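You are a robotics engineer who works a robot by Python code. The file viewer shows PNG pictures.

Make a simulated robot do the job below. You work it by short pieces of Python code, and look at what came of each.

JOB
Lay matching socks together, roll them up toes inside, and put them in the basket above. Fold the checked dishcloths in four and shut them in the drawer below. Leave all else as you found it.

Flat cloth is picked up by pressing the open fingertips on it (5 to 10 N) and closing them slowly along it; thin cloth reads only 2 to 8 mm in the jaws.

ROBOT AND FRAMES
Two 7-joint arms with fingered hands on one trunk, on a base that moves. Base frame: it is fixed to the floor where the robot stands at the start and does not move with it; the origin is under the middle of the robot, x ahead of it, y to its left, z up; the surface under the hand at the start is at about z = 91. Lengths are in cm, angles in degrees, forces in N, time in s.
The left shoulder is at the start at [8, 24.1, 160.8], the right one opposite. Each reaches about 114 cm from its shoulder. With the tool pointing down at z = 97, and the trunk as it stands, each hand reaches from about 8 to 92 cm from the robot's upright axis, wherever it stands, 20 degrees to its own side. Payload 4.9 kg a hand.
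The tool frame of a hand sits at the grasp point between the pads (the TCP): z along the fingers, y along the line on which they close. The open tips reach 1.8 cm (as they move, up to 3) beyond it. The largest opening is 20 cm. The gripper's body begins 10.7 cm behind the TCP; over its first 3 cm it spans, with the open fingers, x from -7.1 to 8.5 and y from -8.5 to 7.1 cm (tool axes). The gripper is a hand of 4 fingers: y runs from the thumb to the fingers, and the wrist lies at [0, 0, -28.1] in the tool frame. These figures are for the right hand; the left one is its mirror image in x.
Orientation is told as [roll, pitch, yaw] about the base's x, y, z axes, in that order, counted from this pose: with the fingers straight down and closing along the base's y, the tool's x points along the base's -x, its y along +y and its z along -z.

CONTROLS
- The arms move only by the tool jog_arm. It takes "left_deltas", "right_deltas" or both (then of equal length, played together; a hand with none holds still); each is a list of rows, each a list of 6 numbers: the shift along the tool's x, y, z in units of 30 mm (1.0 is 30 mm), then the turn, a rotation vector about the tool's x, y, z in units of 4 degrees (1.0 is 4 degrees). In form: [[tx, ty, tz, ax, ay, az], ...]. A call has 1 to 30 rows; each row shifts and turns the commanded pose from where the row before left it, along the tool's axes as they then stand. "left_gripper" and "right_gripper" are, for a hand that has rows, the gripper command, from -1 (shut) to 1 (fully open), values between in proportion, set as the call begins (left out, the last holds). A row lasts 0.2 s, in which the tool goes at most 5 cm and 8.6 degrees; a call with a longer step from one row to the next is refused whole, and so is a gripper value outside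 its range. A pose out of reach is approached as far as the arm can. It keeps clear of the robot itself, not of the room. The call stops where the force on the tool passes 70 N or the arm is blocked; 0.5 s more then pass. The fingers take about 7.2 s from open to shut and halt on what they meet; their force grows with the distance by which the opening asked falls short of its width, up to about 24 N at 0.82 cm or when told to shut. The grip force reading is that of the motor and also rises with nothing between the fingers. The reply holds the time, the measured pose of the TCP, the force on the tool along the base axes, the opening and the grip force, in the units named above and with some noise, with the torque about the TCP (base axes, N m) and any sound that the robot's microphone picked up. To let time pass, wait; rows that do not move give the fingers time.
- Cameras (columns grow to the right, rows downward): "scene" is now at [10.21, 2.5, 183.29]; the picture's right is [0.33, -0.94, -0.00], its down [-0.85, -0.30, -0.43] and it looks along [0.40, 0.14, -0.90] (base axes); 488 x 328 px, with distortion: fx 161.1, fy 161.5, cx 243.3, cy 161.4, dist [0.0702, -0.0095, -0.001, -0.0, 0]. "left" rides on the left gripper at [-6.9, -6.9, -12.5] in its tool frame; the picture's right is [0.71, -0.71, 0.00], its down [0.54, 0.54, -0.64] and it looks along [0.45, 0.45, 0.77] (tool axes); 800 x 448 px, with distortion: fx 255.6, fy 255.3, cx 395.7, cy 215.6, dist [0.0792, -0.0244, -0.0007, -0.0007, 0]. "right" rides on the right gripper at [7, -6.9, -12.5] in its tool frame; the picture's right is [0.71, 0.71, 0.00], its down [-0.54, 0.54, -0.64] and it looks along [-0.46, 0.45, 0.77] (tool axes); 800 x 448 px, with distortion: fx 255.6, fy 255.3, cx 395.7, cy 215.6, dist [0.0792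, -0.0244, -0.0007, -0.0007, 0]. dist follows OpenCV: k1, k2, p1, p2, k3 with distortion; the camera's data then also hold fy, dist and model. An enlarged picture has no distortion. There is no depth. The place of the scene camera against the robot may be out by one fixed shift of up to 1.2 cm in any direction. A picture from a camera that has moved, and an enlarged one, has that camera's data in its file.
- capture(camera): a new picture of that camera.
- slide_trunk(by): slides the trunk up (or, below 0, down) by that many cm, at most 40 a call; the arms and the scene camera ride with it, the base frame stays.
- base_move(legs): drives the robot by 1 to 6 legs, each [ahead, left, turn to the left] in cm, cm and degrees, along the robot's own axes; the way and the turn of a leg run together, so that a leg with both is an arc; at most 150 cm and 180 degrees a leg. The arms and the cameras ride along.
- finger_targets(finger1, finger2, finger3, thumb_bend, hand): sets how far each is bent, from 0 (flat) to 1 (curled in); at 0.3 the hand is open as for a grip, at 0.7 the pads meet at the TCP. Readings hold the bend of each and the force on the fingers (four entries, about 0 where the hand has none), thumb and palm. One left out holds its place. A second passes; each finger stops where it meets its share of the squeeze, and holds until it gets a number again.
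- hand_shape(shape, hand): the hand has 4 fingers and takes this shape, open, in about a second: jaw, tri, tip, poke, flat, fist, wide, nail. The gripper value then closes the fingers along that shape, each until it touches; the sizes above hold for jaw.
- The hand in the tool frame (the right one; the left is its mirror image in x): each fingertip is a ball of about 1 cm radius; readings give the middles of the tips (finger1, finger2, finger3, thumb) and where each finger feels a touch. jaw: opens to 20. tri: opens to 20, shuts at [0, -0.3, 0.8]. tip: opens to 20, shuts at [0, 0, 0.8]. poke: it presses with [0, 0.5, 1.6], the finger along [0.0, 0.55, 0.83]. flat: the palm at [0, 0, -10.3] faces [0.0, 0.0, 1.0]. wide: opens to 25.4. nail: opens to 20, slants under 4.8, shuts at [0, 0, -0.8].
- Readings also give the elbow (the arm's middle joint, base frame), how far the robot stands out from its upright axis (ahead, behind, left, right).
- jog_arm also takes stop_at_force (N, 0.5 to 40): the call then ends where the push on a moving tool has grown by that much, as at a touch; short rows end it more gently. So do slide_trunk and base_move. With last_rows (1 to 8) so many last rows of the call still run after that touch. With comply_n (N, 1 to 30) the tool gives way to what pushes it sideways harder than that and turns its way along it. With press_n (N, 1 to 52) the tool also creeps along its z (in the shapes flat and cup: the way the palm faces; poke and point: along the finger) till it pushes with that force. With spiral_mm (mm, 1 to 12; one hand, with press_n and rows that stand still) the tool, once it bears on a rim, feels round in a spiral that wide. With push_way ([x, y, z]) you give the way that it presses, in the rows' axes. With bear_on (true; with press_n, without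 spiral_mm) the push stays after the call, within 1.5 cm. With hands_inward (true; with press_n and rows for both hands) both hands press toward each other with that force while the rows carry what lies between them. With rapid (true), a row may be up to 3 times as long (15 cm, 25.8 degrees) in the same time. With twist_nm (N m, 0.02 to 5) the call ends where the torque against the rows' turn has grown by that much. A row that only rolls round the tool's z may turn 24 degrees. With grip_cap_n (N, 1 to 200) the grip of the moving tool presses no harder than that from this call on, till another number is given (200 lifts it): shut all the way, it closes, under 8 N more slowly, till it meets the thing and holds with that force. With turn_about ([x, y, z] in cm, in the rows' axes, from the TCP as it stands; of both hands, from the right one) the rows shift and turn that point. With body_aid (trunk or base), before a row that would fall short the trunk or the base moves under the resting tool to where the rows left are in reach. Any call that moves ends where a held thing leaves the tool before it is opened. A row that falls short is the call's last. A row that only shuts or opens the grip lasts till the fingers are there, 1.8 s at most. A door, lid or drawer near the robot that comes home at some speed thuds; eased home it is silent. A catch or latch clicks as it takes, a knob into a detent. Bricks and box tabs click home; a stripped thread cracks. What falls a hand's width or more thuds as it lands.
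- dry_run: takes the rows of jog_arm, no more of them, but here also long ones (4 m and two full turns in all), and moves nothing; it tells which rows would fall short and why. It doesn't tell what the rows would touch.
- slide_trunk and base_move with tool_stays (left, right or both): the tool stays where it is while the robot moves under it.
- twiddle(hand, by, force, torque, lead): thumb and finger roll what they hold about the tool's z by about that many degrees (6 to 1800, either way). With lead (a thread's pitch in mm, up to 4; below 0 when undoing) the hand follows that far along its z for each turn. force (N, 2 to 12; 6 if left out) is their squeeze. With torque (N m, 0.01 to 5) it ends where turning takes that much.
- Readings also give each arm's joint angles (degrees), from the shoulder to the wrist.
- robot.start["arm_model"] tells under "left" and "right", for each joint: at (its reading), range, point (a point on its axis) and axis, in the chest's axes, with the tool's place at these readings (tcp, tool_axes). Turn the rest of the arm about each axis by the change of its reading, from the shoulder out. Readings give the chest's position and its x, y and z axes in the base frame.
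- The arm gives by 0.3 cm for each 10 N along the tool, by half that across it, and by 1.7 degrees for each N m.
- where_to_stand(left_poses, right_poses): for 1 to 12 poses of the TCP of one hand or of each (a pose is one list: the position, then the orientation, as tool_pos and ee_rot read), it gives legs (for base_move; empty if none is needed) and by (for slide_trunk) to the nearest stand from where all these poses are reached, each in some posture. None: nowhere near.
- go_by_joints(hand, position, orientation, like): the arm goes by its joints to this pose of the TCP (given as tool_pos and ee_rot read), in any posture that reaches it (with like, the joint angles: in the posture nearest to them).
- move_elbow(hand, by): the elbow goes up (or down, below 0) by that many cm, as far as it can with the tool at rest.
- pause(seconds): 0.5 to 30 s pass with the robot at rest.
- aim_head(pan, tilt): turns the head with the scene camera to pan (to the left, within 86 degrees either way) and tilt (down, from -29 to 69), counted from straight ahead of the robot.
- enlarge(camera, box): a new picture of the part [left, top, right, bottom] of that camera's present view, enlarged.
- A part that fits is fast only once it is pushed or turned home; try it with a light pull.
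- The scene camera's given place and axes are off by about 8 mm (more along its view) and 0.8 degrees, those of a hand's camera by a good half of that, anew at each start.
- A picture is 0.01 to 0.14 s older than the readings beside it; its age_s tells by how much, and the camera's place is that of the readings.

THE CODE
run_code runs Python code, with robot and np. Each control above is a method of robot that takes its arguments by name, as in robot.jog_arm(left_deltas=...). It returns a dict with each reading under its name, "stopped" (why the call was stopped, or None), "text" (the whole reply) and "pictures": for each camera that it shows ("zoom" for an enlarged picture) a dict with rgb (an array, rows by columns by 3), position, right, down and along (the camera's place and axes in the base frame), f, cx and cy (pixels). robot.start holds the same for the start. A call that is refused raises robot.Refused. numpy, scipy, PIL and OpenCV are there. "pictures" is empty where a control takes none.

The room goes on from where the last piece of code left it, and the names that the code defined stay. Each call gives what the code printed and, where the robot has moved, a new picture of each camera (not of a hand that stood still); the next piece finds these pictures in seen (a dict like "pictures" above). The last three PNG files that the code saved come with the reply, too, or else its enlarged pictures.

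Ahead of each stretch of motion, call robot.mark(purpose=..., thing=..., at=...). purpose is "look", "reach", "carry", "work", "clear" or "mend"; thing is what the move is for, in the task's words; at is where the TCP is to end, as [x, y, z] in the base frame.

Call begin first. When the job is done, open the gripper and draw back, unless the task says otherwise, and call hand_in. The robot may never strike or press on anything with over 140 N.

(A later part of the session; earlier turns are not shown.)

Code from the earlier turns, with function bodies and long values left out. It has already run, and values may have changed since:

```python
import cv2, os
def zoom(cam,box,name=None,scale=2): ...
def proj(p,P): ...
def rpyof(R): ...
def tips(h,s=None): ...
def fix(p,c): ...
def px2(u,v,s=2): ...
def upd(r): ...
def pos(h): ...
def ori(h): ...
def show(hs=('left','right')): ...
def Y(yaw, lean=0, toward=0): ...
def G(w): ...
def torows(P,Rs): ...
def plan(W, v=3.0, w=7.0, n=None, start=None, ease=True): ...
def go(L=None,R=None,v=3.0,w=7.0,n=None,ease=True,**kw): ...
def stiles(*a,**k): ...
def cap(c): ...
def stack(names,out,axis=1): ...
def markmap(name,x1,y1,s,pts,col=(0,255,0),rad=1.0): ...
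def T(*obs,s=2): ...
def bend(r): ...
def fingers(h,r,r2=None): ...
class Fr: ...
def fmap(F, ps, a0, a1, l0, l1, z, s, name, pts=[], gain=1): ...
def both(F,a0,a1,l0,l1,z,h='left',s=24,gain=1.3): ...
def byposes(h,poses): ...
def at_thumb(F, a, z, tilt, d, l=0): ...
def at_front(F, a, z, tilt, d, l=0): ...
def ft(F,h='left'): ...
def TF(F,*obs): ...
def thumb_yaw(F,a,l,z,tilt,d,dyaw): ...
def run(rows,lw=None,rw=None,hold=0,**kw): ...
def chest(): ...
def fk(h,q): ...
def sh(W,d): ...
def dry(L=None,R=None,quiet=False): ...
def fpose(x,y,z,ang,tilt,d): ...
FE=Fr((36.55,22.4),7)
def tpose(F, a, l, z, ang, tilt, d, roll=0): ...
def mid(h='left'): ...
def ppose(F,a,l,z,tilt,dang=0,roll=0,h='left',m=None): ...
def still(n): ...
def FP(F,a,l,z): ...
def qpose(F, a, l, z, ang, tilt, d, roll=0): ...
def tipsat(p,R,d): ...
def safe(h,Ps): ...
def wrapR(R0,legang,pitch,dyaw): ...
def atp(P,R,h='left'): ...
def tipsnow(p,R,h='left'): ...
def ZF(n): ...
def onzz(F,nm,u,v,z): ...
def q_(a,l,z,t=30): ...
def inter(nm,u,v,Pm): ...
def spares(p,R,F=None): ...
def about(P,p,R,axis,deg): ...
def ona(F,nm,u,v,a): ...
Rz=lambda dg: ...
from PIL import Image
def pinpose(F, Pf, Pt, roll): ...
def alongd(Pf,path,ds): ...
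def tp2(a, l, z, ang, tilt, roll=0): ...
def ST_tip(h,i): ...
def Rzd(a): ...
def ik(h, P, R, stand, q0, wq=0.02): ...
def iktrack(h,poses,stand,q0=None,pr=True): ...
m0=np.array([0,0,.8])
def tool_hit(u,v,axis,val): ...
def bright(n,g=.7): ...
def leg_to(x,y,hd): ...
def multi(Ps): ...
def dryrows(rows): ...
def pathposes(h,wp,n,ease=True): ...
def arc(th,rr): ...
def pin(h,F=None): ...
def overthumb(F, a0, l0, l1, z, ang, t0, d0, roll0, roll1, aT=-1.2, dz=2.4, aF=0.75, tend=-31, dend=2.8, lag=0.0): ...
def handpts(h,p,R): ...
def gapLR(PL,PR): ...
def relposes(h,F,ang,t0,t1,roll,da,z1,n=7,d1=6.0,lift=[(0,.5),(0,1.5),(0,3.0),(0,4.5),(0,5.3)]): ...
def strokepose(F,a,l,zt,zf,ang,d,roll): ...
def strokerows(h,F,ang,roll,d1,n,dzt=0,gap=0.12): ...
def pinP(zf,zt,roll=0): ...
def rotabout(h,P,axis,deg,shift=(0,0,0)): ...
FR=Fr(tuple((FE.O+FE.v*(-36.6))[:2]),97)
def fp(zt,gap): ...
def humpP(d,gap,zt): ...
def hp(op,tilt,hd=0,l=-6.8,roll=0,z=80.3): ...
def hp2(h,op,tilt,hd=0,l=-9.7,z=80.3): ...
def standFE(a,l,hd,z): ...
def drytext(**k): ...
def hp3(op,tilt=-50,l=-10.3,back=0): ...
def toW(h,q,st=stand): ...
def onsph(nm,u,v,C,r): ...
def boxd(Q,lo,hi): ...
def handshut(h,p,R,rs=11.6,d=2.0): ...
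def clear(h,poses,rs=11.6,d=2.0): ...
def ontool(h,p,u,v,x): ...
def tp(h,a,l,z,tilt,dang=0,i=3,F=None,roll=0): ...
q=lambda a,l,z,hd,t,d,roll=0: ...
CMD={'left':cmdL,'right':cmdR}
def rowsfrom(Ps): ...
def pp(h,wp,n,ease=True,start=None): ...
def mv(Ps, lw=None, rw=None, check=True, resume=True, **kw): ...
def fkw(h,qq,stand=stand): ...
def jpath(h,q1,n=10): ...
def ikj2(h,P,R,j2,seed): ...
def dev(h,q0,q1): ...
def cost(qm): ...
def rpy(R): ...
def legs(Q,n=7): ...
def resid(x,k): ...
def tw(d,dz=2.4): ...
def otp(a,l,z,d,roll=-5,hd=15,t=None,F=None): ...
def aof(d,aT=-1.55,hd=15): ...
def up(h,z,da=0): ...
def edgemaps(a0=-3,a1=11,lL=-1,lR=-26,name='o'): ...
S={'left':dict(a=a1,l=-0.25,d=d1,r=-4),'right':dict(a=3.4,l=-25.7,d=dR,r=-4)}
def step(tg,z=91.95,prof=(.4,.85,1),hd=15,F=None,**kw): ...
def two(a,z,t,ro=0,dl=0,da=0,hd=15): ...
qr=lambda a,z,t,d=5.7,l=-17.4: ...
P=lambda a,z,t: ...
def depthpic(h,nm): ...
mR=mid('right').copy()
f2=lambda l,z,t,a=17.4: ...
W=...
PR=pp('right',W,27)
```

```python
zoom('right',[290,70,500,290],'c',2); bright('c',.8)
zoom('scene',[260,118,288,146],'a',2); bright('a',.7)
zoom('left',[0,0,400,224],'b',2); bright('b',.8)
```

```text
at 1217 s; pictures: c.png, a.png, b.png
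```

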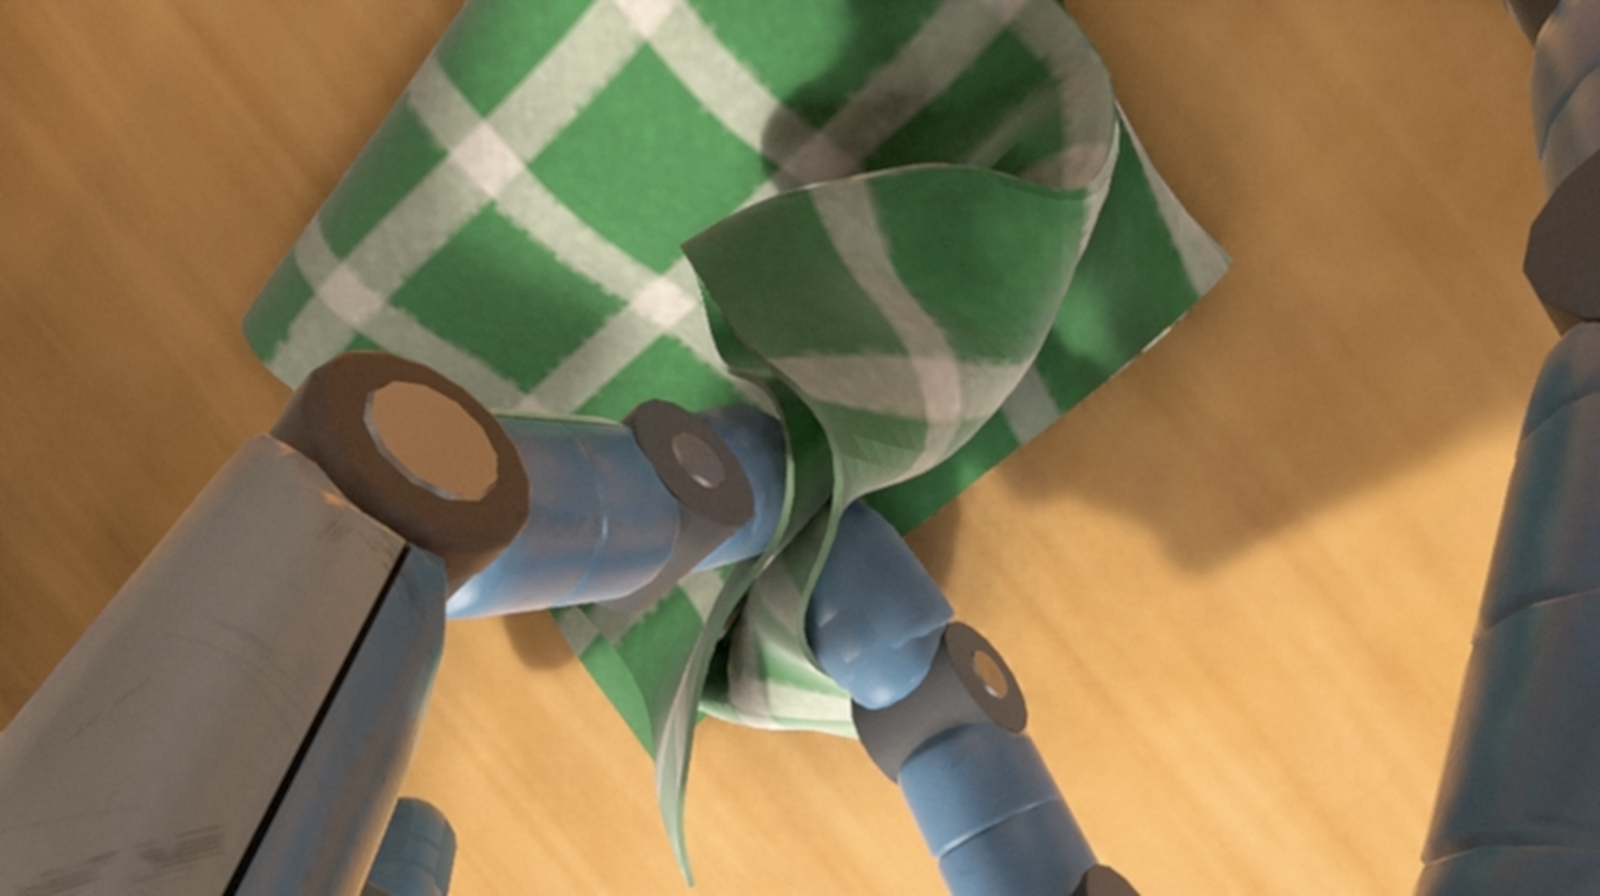

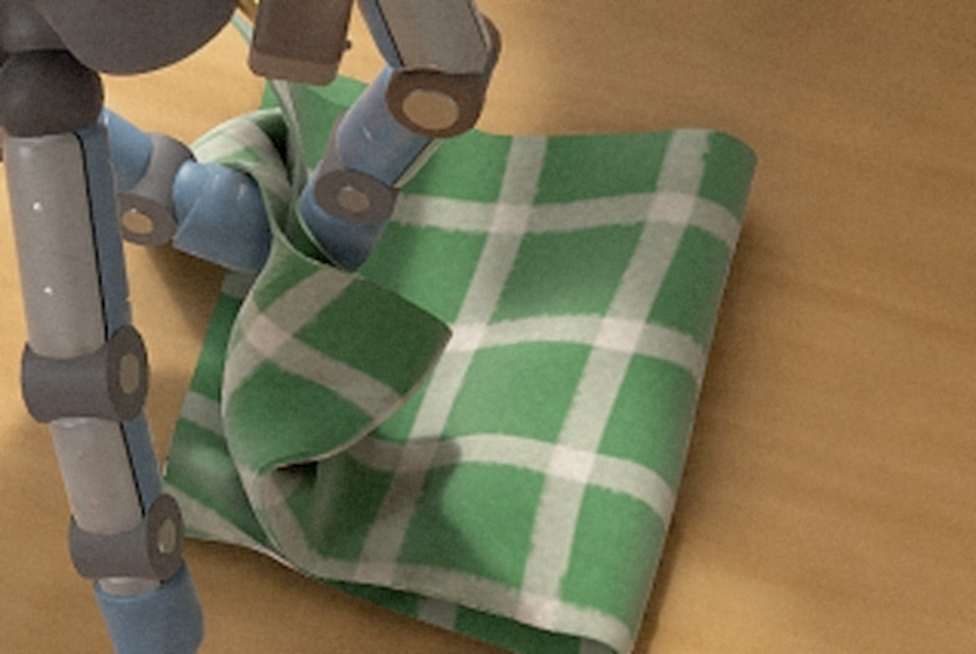

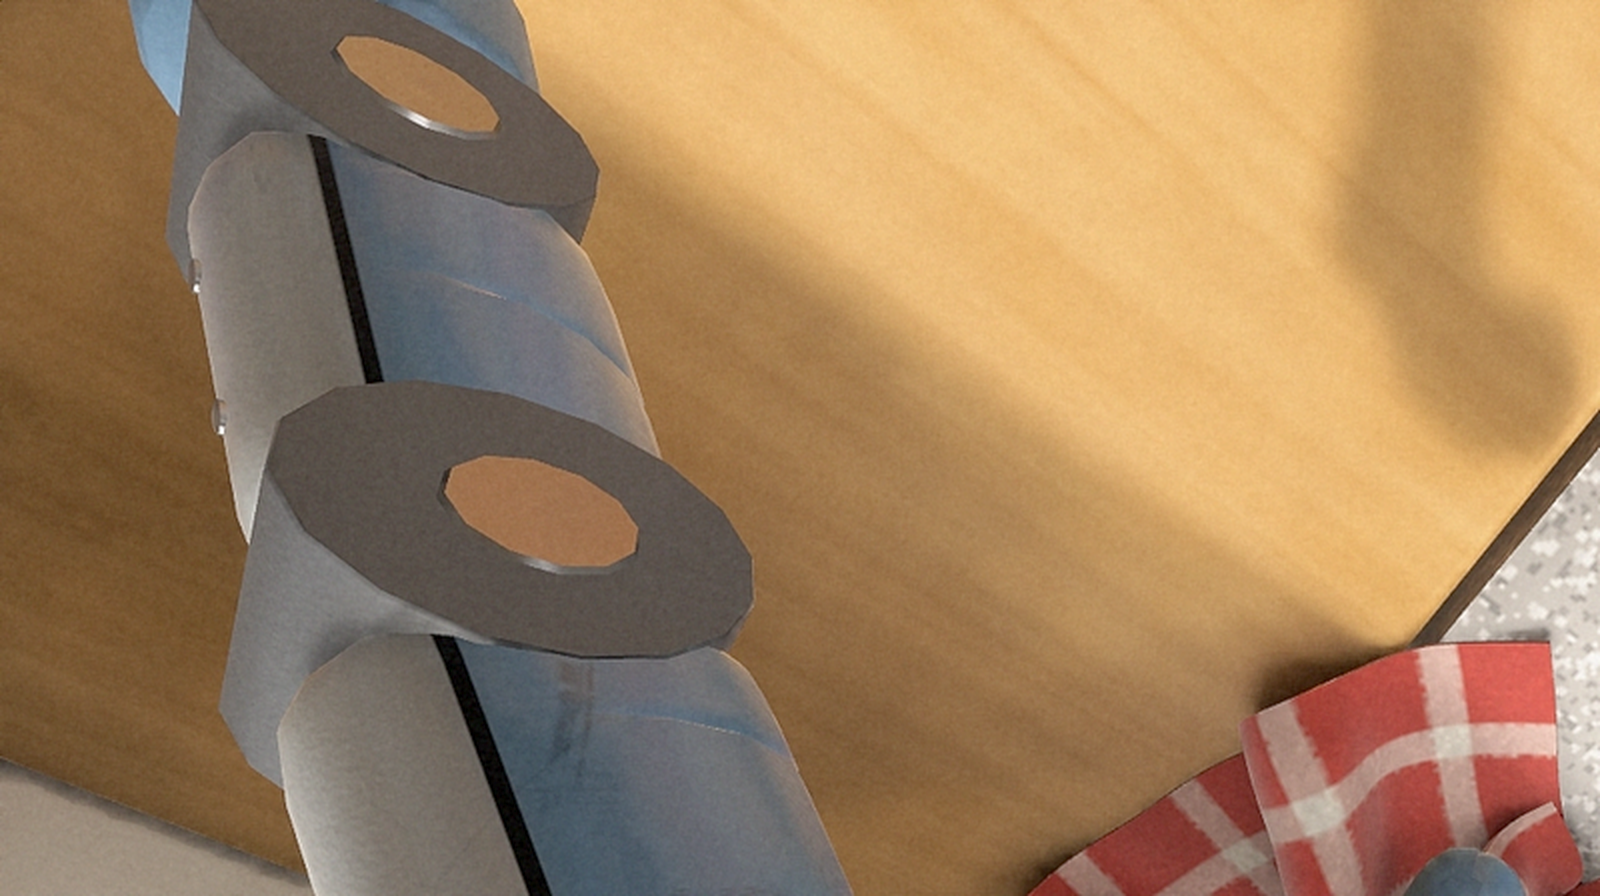

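```python
for nm,a_,c_ in [('near wing tip',(452,333),(683,247)),('wing cross',(257,332),(940,390)),('kink',(262,472),(1085,195)),('stripe end on fold edge',(398,412),(840,185)),('top cross1',(468,338),(668,300)),('top cross2',(617,332),(488,160)),('bottom near corner',(160,480),(1232,262)),('inner far',(195,152),(855,735)),('outer far tip',(235,18),(690,885))]:
    print(nm,TF(FE,('a',*a_),('c',*c_)))
ft(FE,'right')
```

```text
near wing tip (array([ 15.76, -15.95,  93.99]), [0.04, 0.04])
wing cross (array([ 13.78, -11.56,  94.7 ]), [0.09, 0.09])
kink (array([ 10.73, -12.53,  93.54]), [0.03, 0.03])
stripe end on fold edge (array([ 13.42, -15.15,  93.46]), [0.1, 0.1])
top cross1 (array([ 17.8 , -16.31,  91.07]), [0.0, 0.0])
top cross2 (array([ 18.02, -19.8 ,  92.77]), [0.08, 0.08])
bottom near corner (array([  9.75, -10.39,  93.53]), [0.09, 0.09])
inner far (array([17.73, -8.53, 95.83]), [0.26, 0.26])
outer far tip (array([ 17.1 ,  -9.22, 101.67]), [0.11, 0.11])
front,rear: [array([ 16.65, -10.47,  95.23]), array([ 16.54, -12.29,  95.76])]
at 1217 s; pictures: none, as the robot has not moved
```

```python
mR=mid('right').copy()
PR=pp('right',[f2(-11.3,93.9,33,16.7)],5)
r=mv({'right':PR},resume=False)
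zoom('right',[250,60,560,290],'b',1)
print(pin('right')); ft(FE,'right')
if not r['bad']:
    PR=relposes('right',FR,97,33,8,0,0.2,93.6,n=8,d1=5.7,lift=[])
    robot.mark(purpose='clear',thing='green checked dishcloth, folded in four',at=[float(x) for x in PR[-1][0]])
    r=mv({'right':PR},rw=3.7)
show(['right']); ft(FE,'right')
zoom('right',[250,60,560,290],'c',2); zoom('scene',[258,116,292,148],'a',2); bright('a',.75)
```

```text
right rows 5 max step 0.4 cm 1.5 deg
every row is in reach
[ 16.62 -11.32  93.93]
front,rear: [array([ 16.68, -10.45,  93.57]), array([ 16.56, -12.2 ,  94.28])]
right F z [93.01, 92.85, 92.76, 92.75, 92.83, 92.99, 92.89, 92.81]
right rows 8 max step 0.4 cm 4.1 deg
every row is in reach
t 1220.5 stopped None
  right p [53.98, 15.4, 94.11] rpy [-8.2, 0.2, 6.8] F [-0.5, -0.9, 1.0] w 3.76 g 0.0 ff [0.1, 0.1, 0.0, 0.0, 0.1, 0.0]
     j [1.3, 71.7, -102.1, 68.3, 74.0, -80.0, -18.7] elb [40.5, -18.2, 135.7] tips [[14.38, 0.04, -1.09], [-0.03, 2.88, 0.8], [-14.68, 0.07, -1.41], [0.08, -2.74, 0.88]]
front,rear: [array([16.48, -6.34, 92.91]), array([ 16.36, -11.91,  93.63])]
at 1221 s; pictures: scene, right, b.png, c.png, a.png
```

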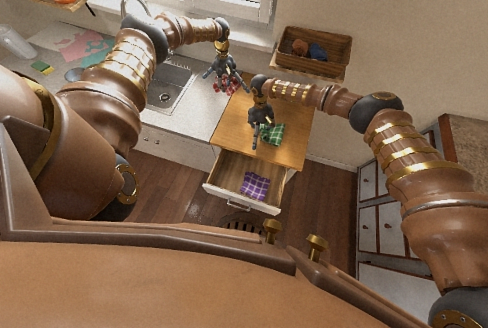

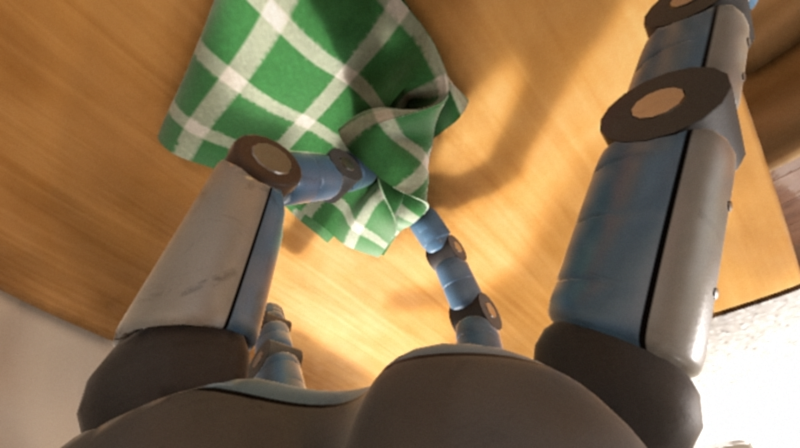

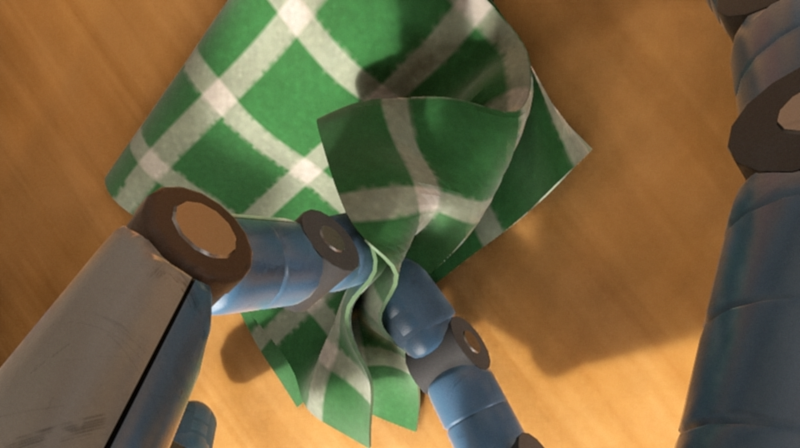

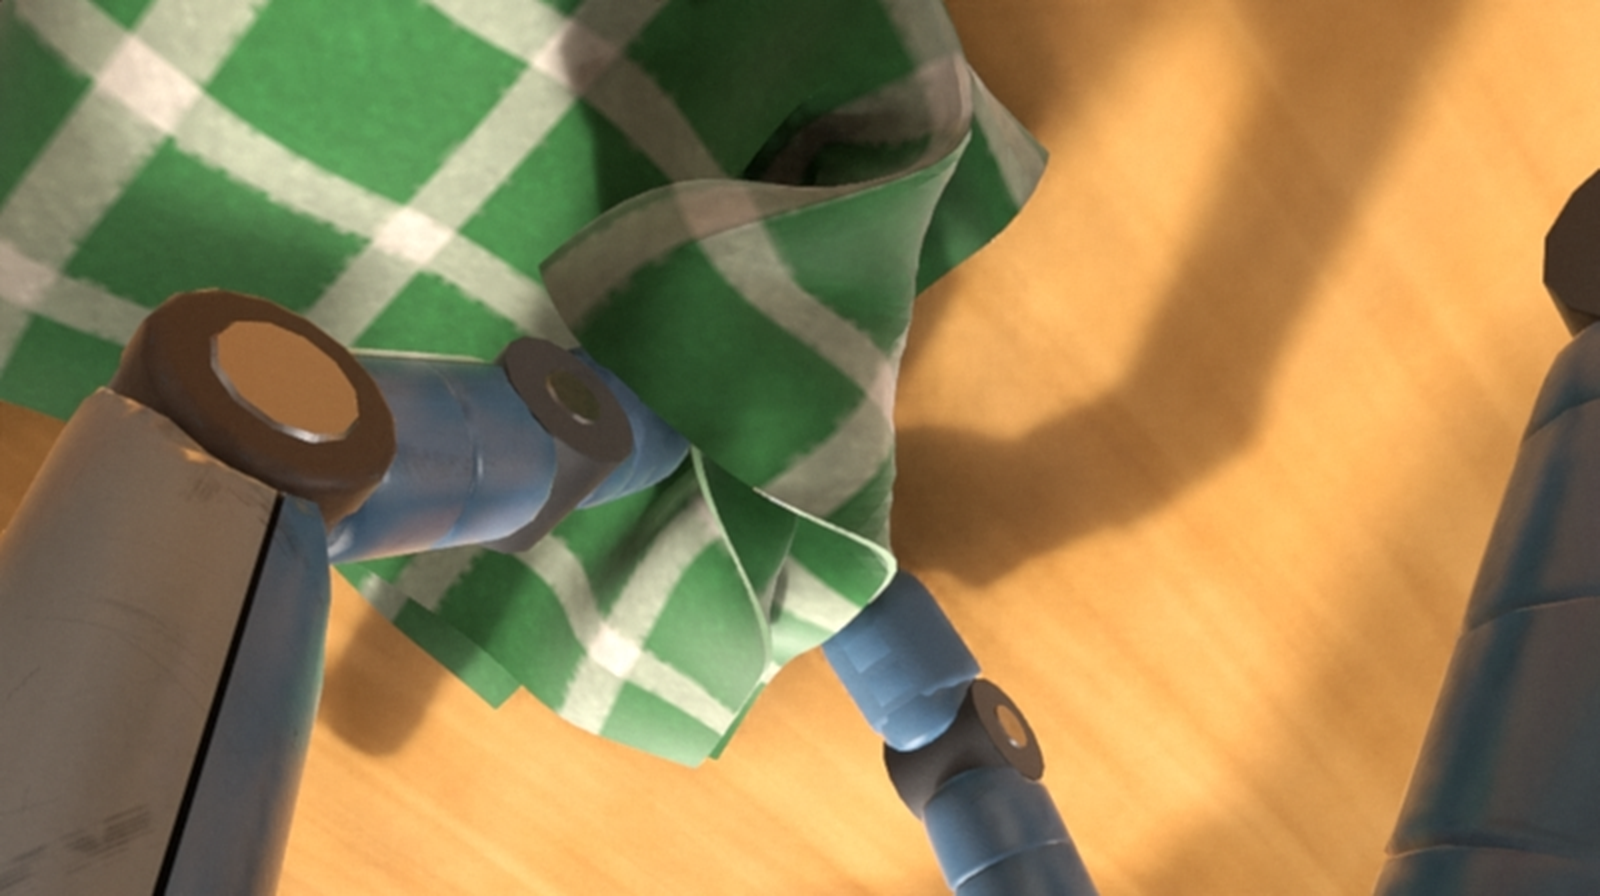

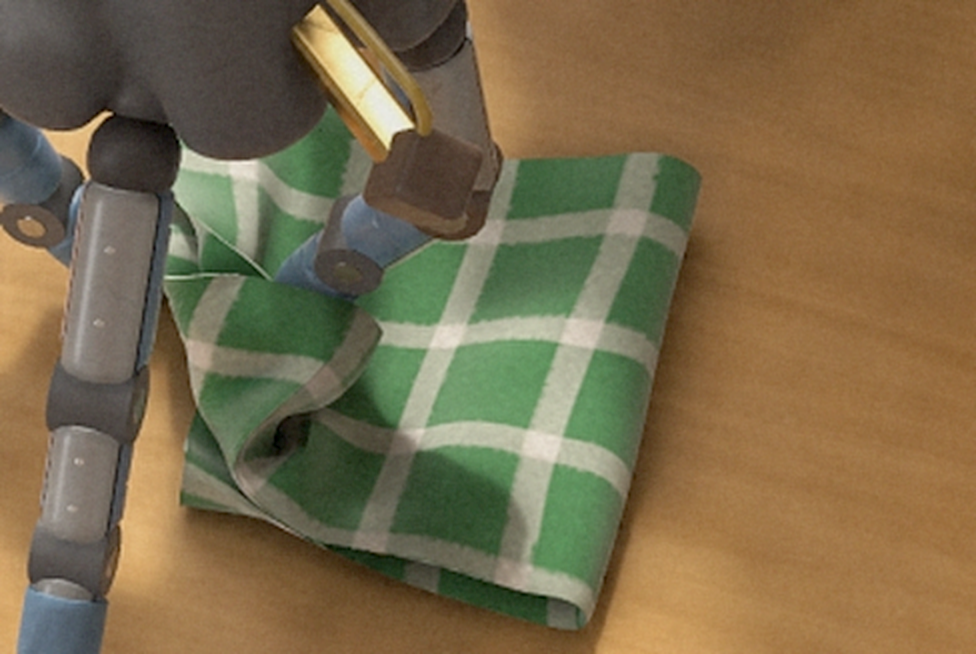

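```python
th=lambda a,l,z,t: tp('right',a,l,z,t,90)
PR=pp('right',[th(15.2,-11.75,93.2,0),th(13.6,-10.7,93.15,-6),th(12.6,-9.7,93.15,-8)],9)
robot.mark(purpose='mend',thing='green checked dishcloth: turn its corner back out',at=[float(x) for x in th(11,-7.5,93.5,-8)[0]])
r=mv({'right':PR})
show(['right']); ft(FE,'right')
zoom('right',[250,60,560,290],'c',2); zoom('scene',[256,116,292,148],'a',2); bright('a',.75)
```

```text
right rows 9 max step 0.9 cm 2.4 deg
every row is in reach
t 1222.6 stopped None
  right p [49.92, 16.79, 94.46] rpy [7.7, 0.0, 6.8] F [0.8, -2.2, 0.3] w 3.76 g 0.0 ff [0.0, 0.0, 0.0, 0.1, 0.1, 0.1]
     j [12.5, 67.4, -100.1, 83.3, 70.1, -70.6, -15.7] elb [40.0, -26.3, 132.7] tips [[14.38, 0.04, -1.09], [-0.03, 2.88, 0.8], [-14.68, 0.07, -1.41], [0.08, -2.74, 0.88]]
front,rear: [array([12.63, -4.24, 94.05]), array([12.5 , -9.79, 93.22])]
at 1223 s; pictures: scene, right, c.png, a.png
```

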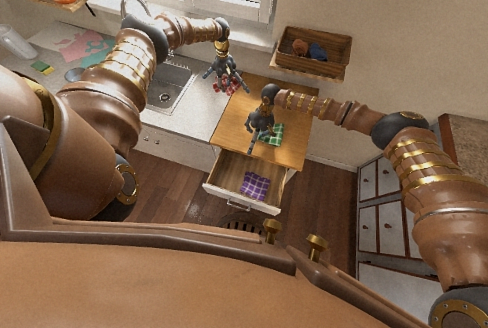

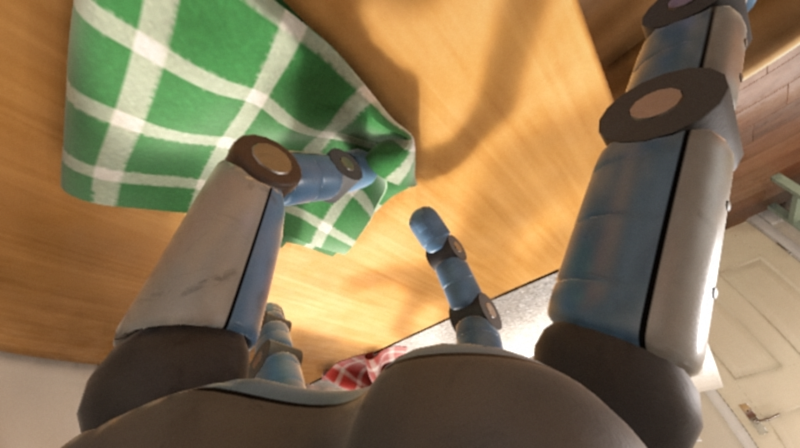

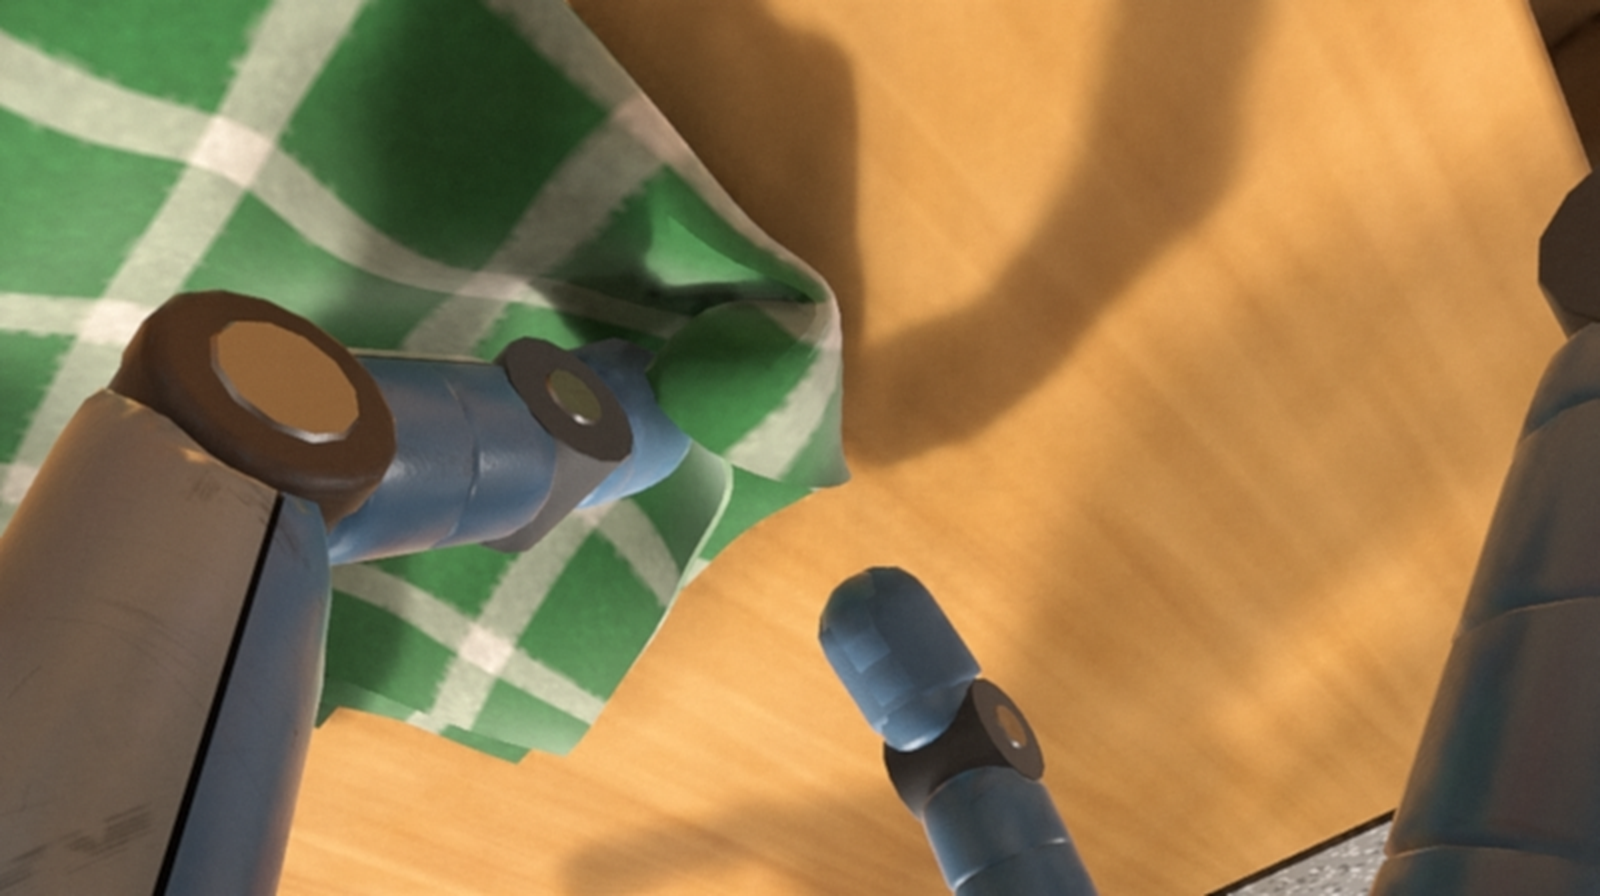

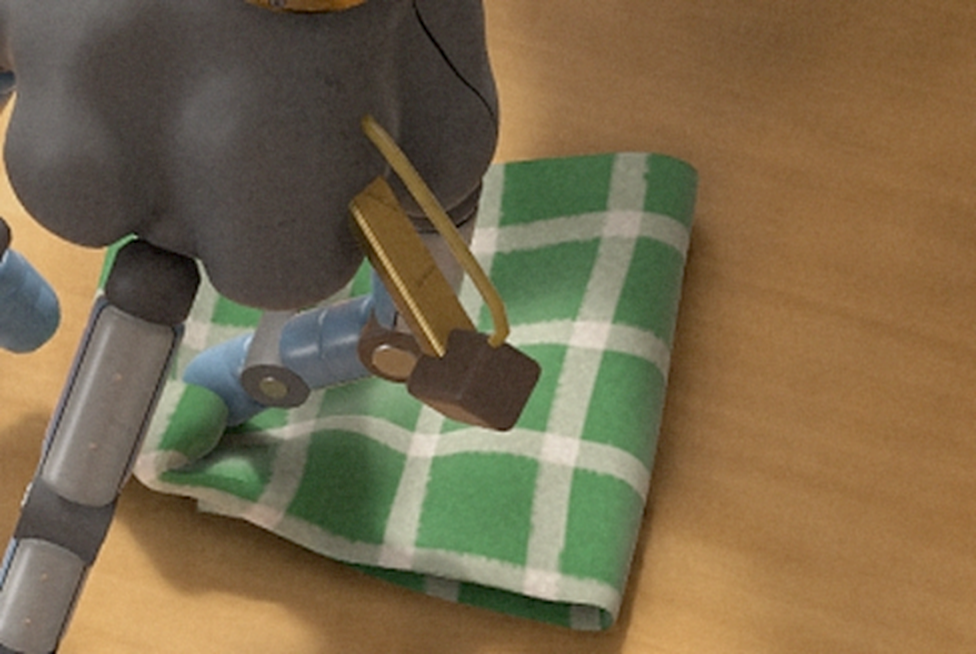

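```python
PR=pp('right',[th(11.6,-8.3,93.15,-8),th(10.8,-6.6,93.3,-8),th(10.5,-5.6,94.5,-8),th(10.5,-5.5,97.5,-8)],10)
r=mv({'right':PR})
show(['right']); ft(FE,'right')
both(FE,4,30,-28,-2,91.8,'right',22,1.3)
zoom('right',[150,0,520,260],'c',2); zoom('scene',[256,116,292,148],'a',2); bright('a',.75)
```

```text
right rows 10 max step 1.1 cm 0.0 deg
every row is in reach
t 1225.2 stopped None
  right p [47.28, 20.69, 98.88] rpy [7.7, 0.0, 6.8] F [1.5, -0.1, -1.0] w 3.76 g 0.1 ff [0.0, 0.0, 0.0, 0.0, 0.0, 0.1]
     j [8.7, 70.3, -98.2, 86.1, 71.8, -73.2, -10.3] elb [40.8, -23.6, 134.9] tips [[14.38, 0.04, -1.09], [-0.03, 2.88, 0.8], [-14.68, 0.07, -1.41], [0.08, -2.74, 0.88]]
front,rear: [array([10.48, -0.04, 98.47]), array([10.35, -5.6 , 97.64])]
at 1225 s; pictures: scene, right, o.png, c.png, a.png
```

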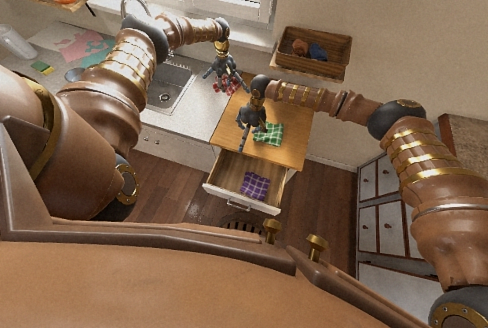

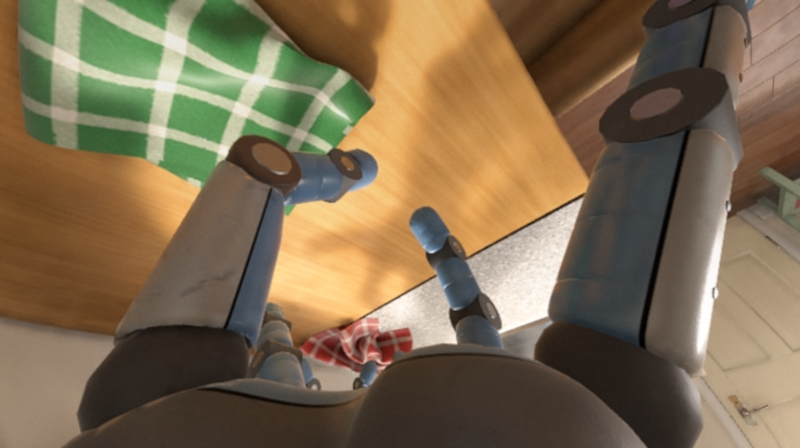

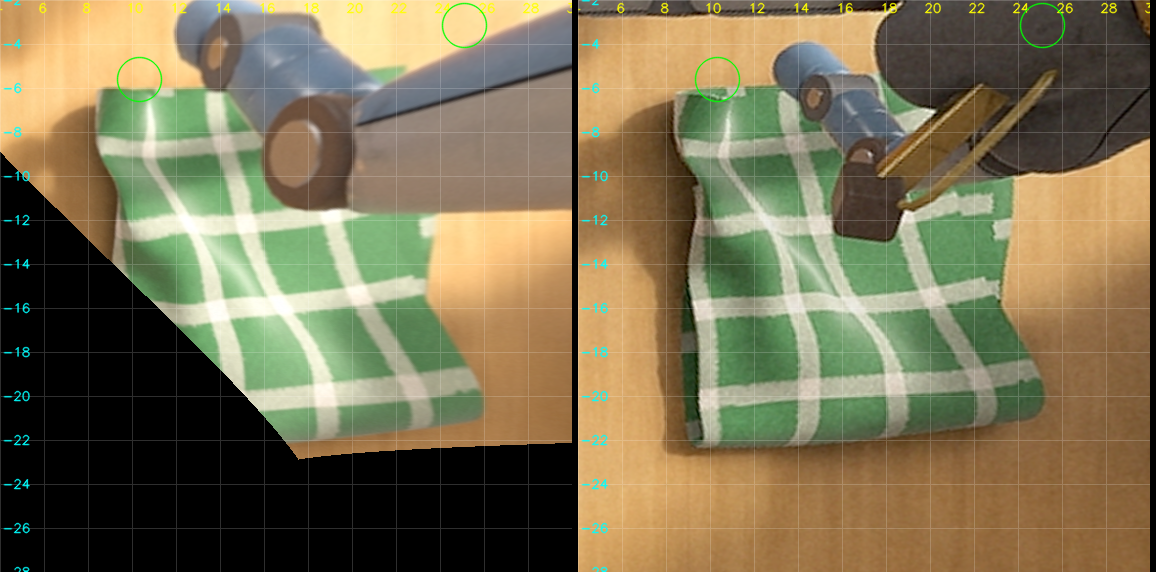

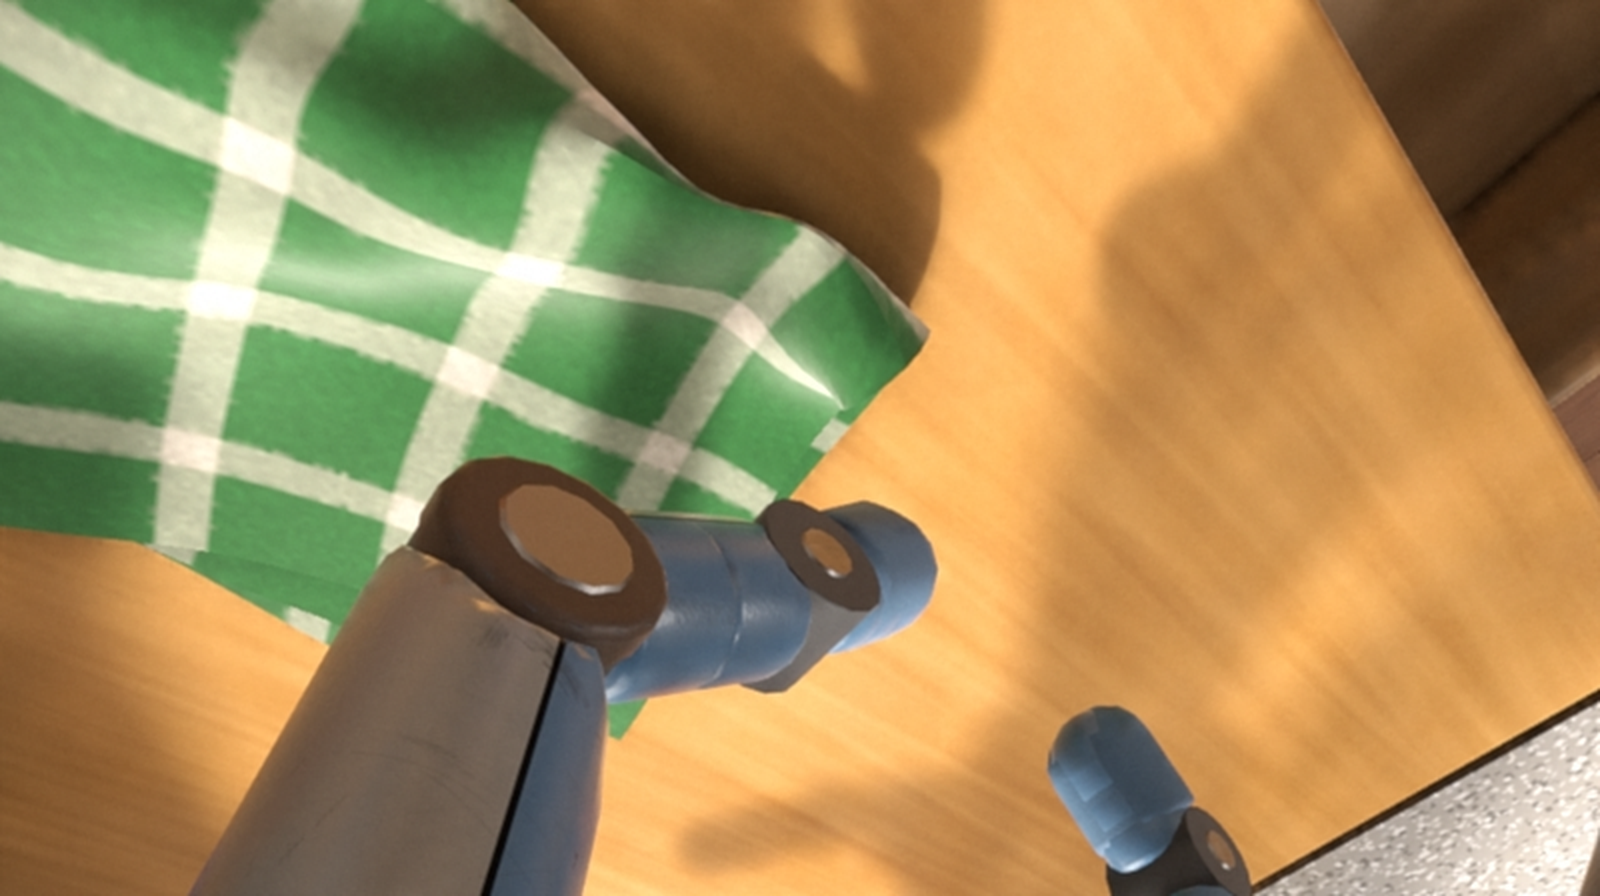

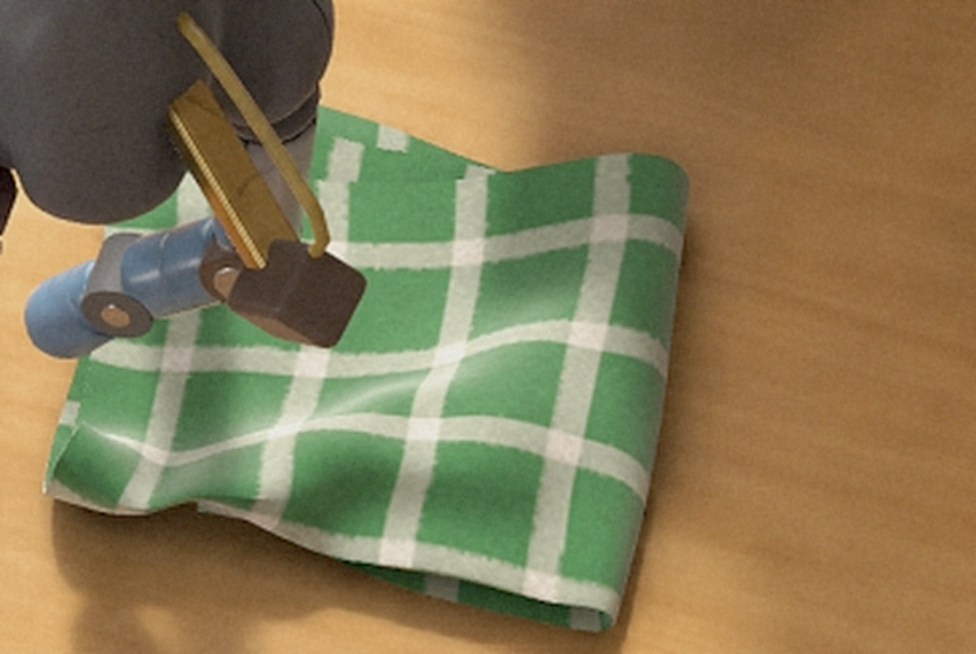

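```python
PR=pp('right',[th(14,-7.5,97,-3),th(15.3,-8.6,95.6,0)],7)
robot.mark(purpose='mend',thing='green checked dishcloth: take the overlong top half again',at=[float(x) for x in th(15.3,-8.6,92.4,0)[0]])
r=mv({'right':PR})
show(['right']); ft(FE,'right')
both(FE,4,30,-26,0,91.6,'right',22,1.3)
zoom('right',[230,40,560,290],'c',2); zoom('scene',[254,116,290,148],'a',2); bright('a',.75)
```

```text
right rows 7 max step 1.1 cm 1.5 deg
every row is in reach
t 1227.2 stopped None
  right p [52.45, 18.4, 96.56] rpy [0.1, 0.1, 6.9] F [-0.4, 1.1, 2.0] w 3.76 g 0.0 ff [0.1, 0.0, 0.0, 0.0, 0.0, 0.1]
     j [4.6, 70.9, -98.5, 74.5, 73.3, -76.9, -17.2] elb [40.7, -20.6, 135.4] tips [[14.38, 0.04, -1.09], [-0.03, 2.88, 0.8], [-14.68, 0.07, -1.41], [0.08, -2.74, 0.88]]
front,rear: [array([15.33, -3.03, 95.76]), array([15.21, -8.65, 95.68])]
at 1227 s; pictures: scene, right, o.png, c.png, a.png
```

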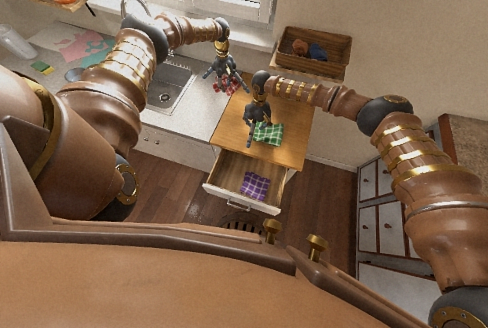

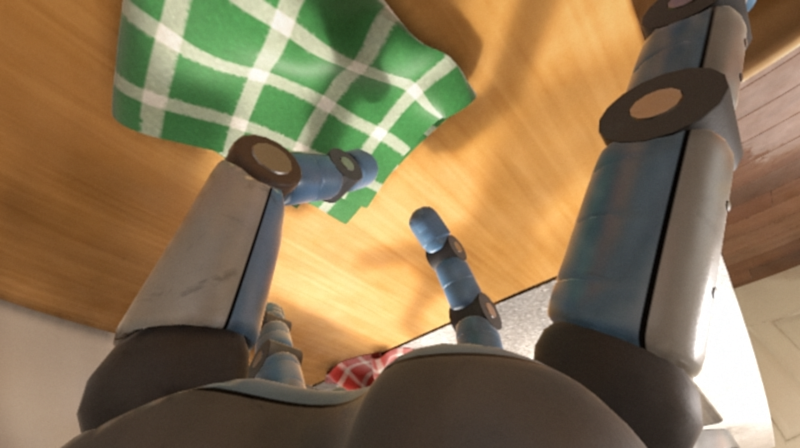

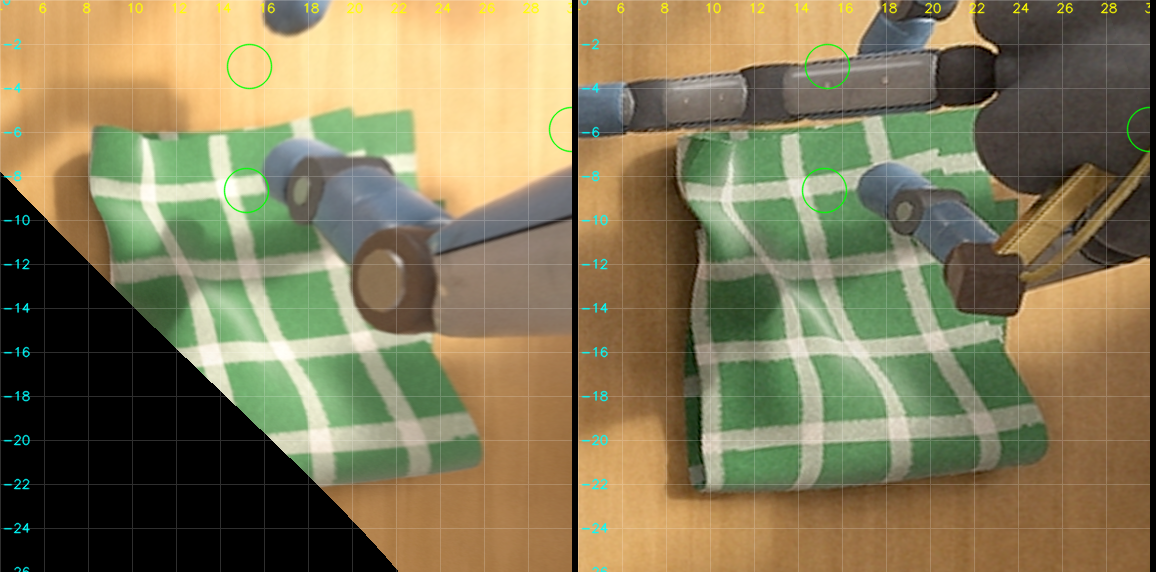

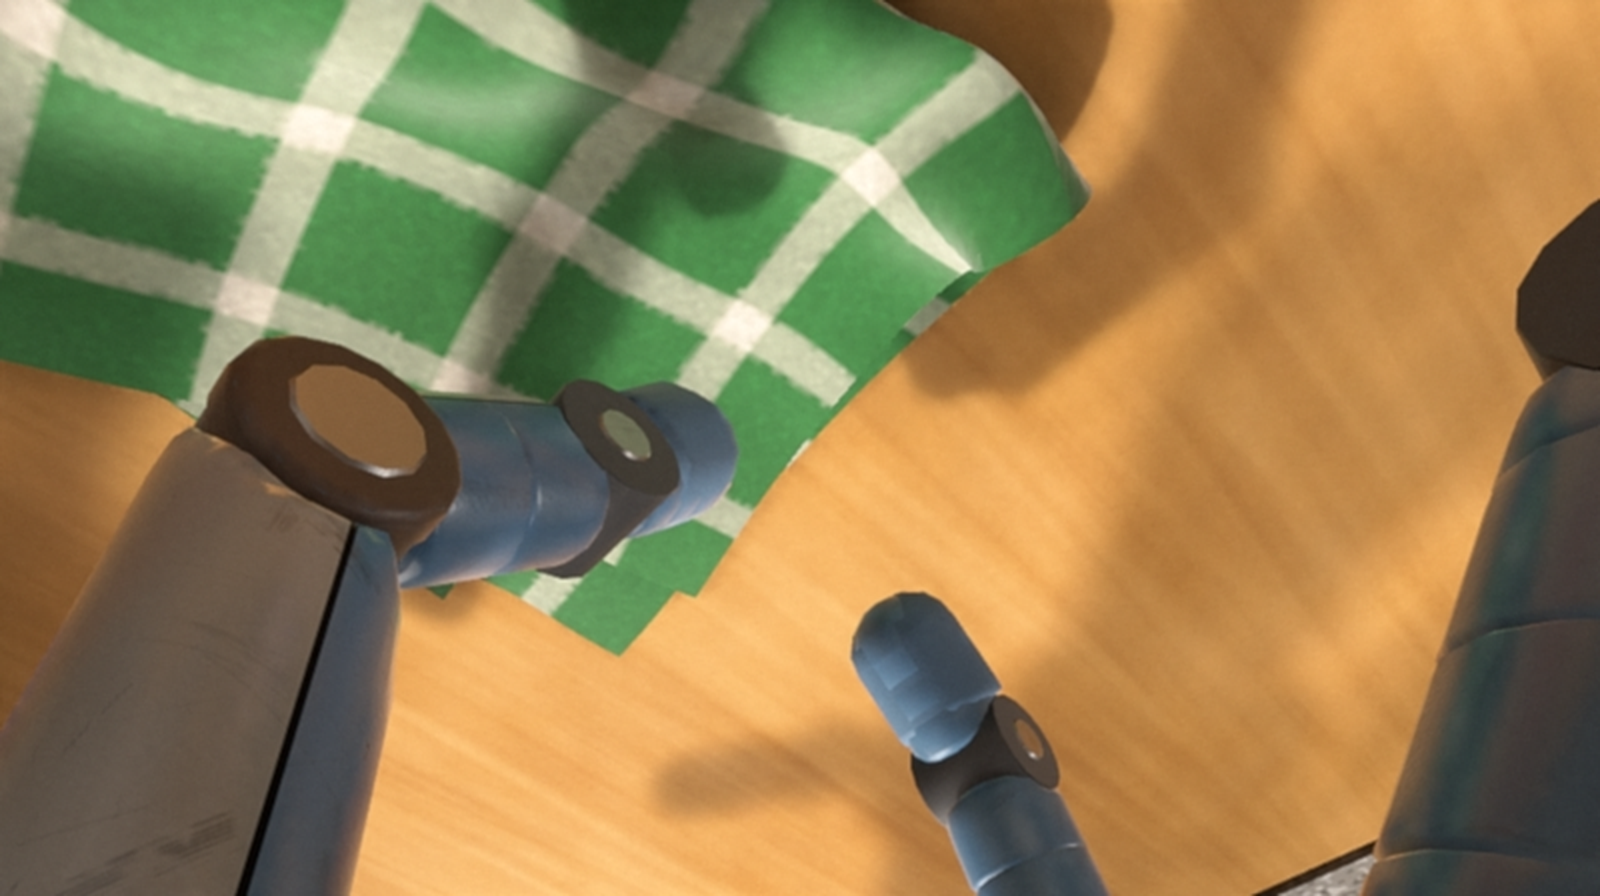

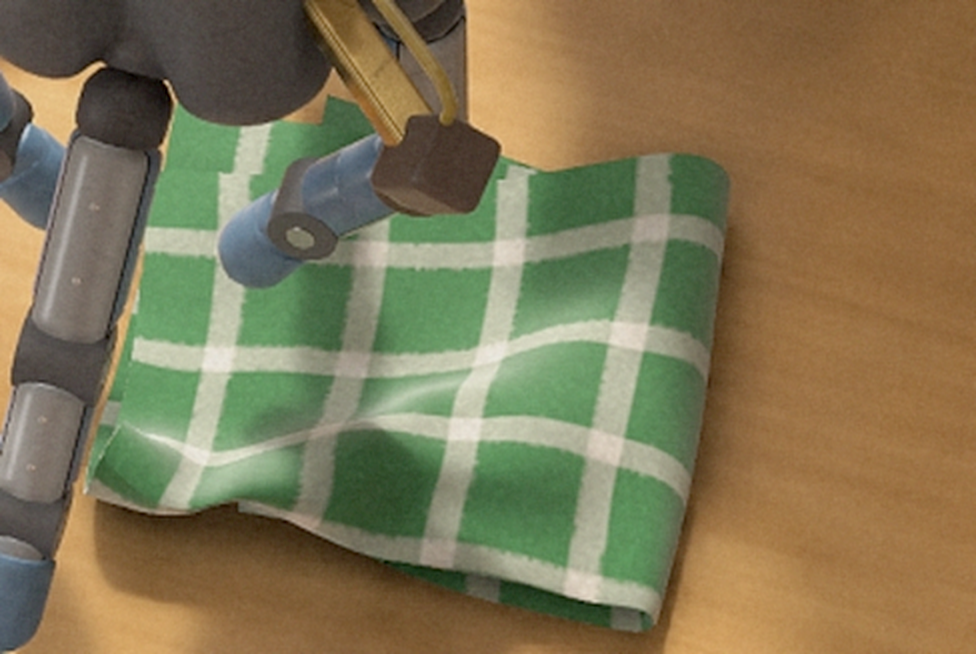

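```python
mp=lambda a,l,z,t=0,hd=6,ro=0,m=m0: ppose(FE,a,l,z,t,hd,ro,'right',m)
PR=pp('right',[mp(15.4,-6.8,96.3,0,48),mp(15.4,-7.6,95.2,0,10),mp(15.4,-7.6,93.2,0,6)],17)+[mp(15.4,-7.6,z) for z in (92.7,92.4,92.2,92.1)]
print(min(gapLR([CMD['left']]*len(PR),PR)))
r=mv({'right':PR},resume=False)
show(['right']); ft(FE,'right')
both(FE,4,30,-26,0,91.6,'right',22,1.3)
```

```text
9.6
right rows 21 max step 1.3 cm 6.2 deg
every row is in reach
t 1231.5 stopped None
  right p [52.62, 16.68, 93.13] rpy [0.0, 0.0, -77.1] F [0.4, -0.2, 3.5] w 3.76 g 0.1 ff [0.1, 0.1, 0.1, 0.1, 0.0, 0.0]
     j [6.5, 63.8, -93.5, 73.5, 65.2, -79.5, 63.6] elb [38.8, -21.9, 130.6] tips [[14.38, 0.04, -1.09], [-0.03, 2.88, 0.8], [-14.68, 0.07, -1.41], [0.08, -2.74, 0.88]]
front,rear: [array([18.12, -7.37, 92.33]), array([12.52, -7.84, 92.25])]
at 1232 s; pictures: scene, right, o.png
```

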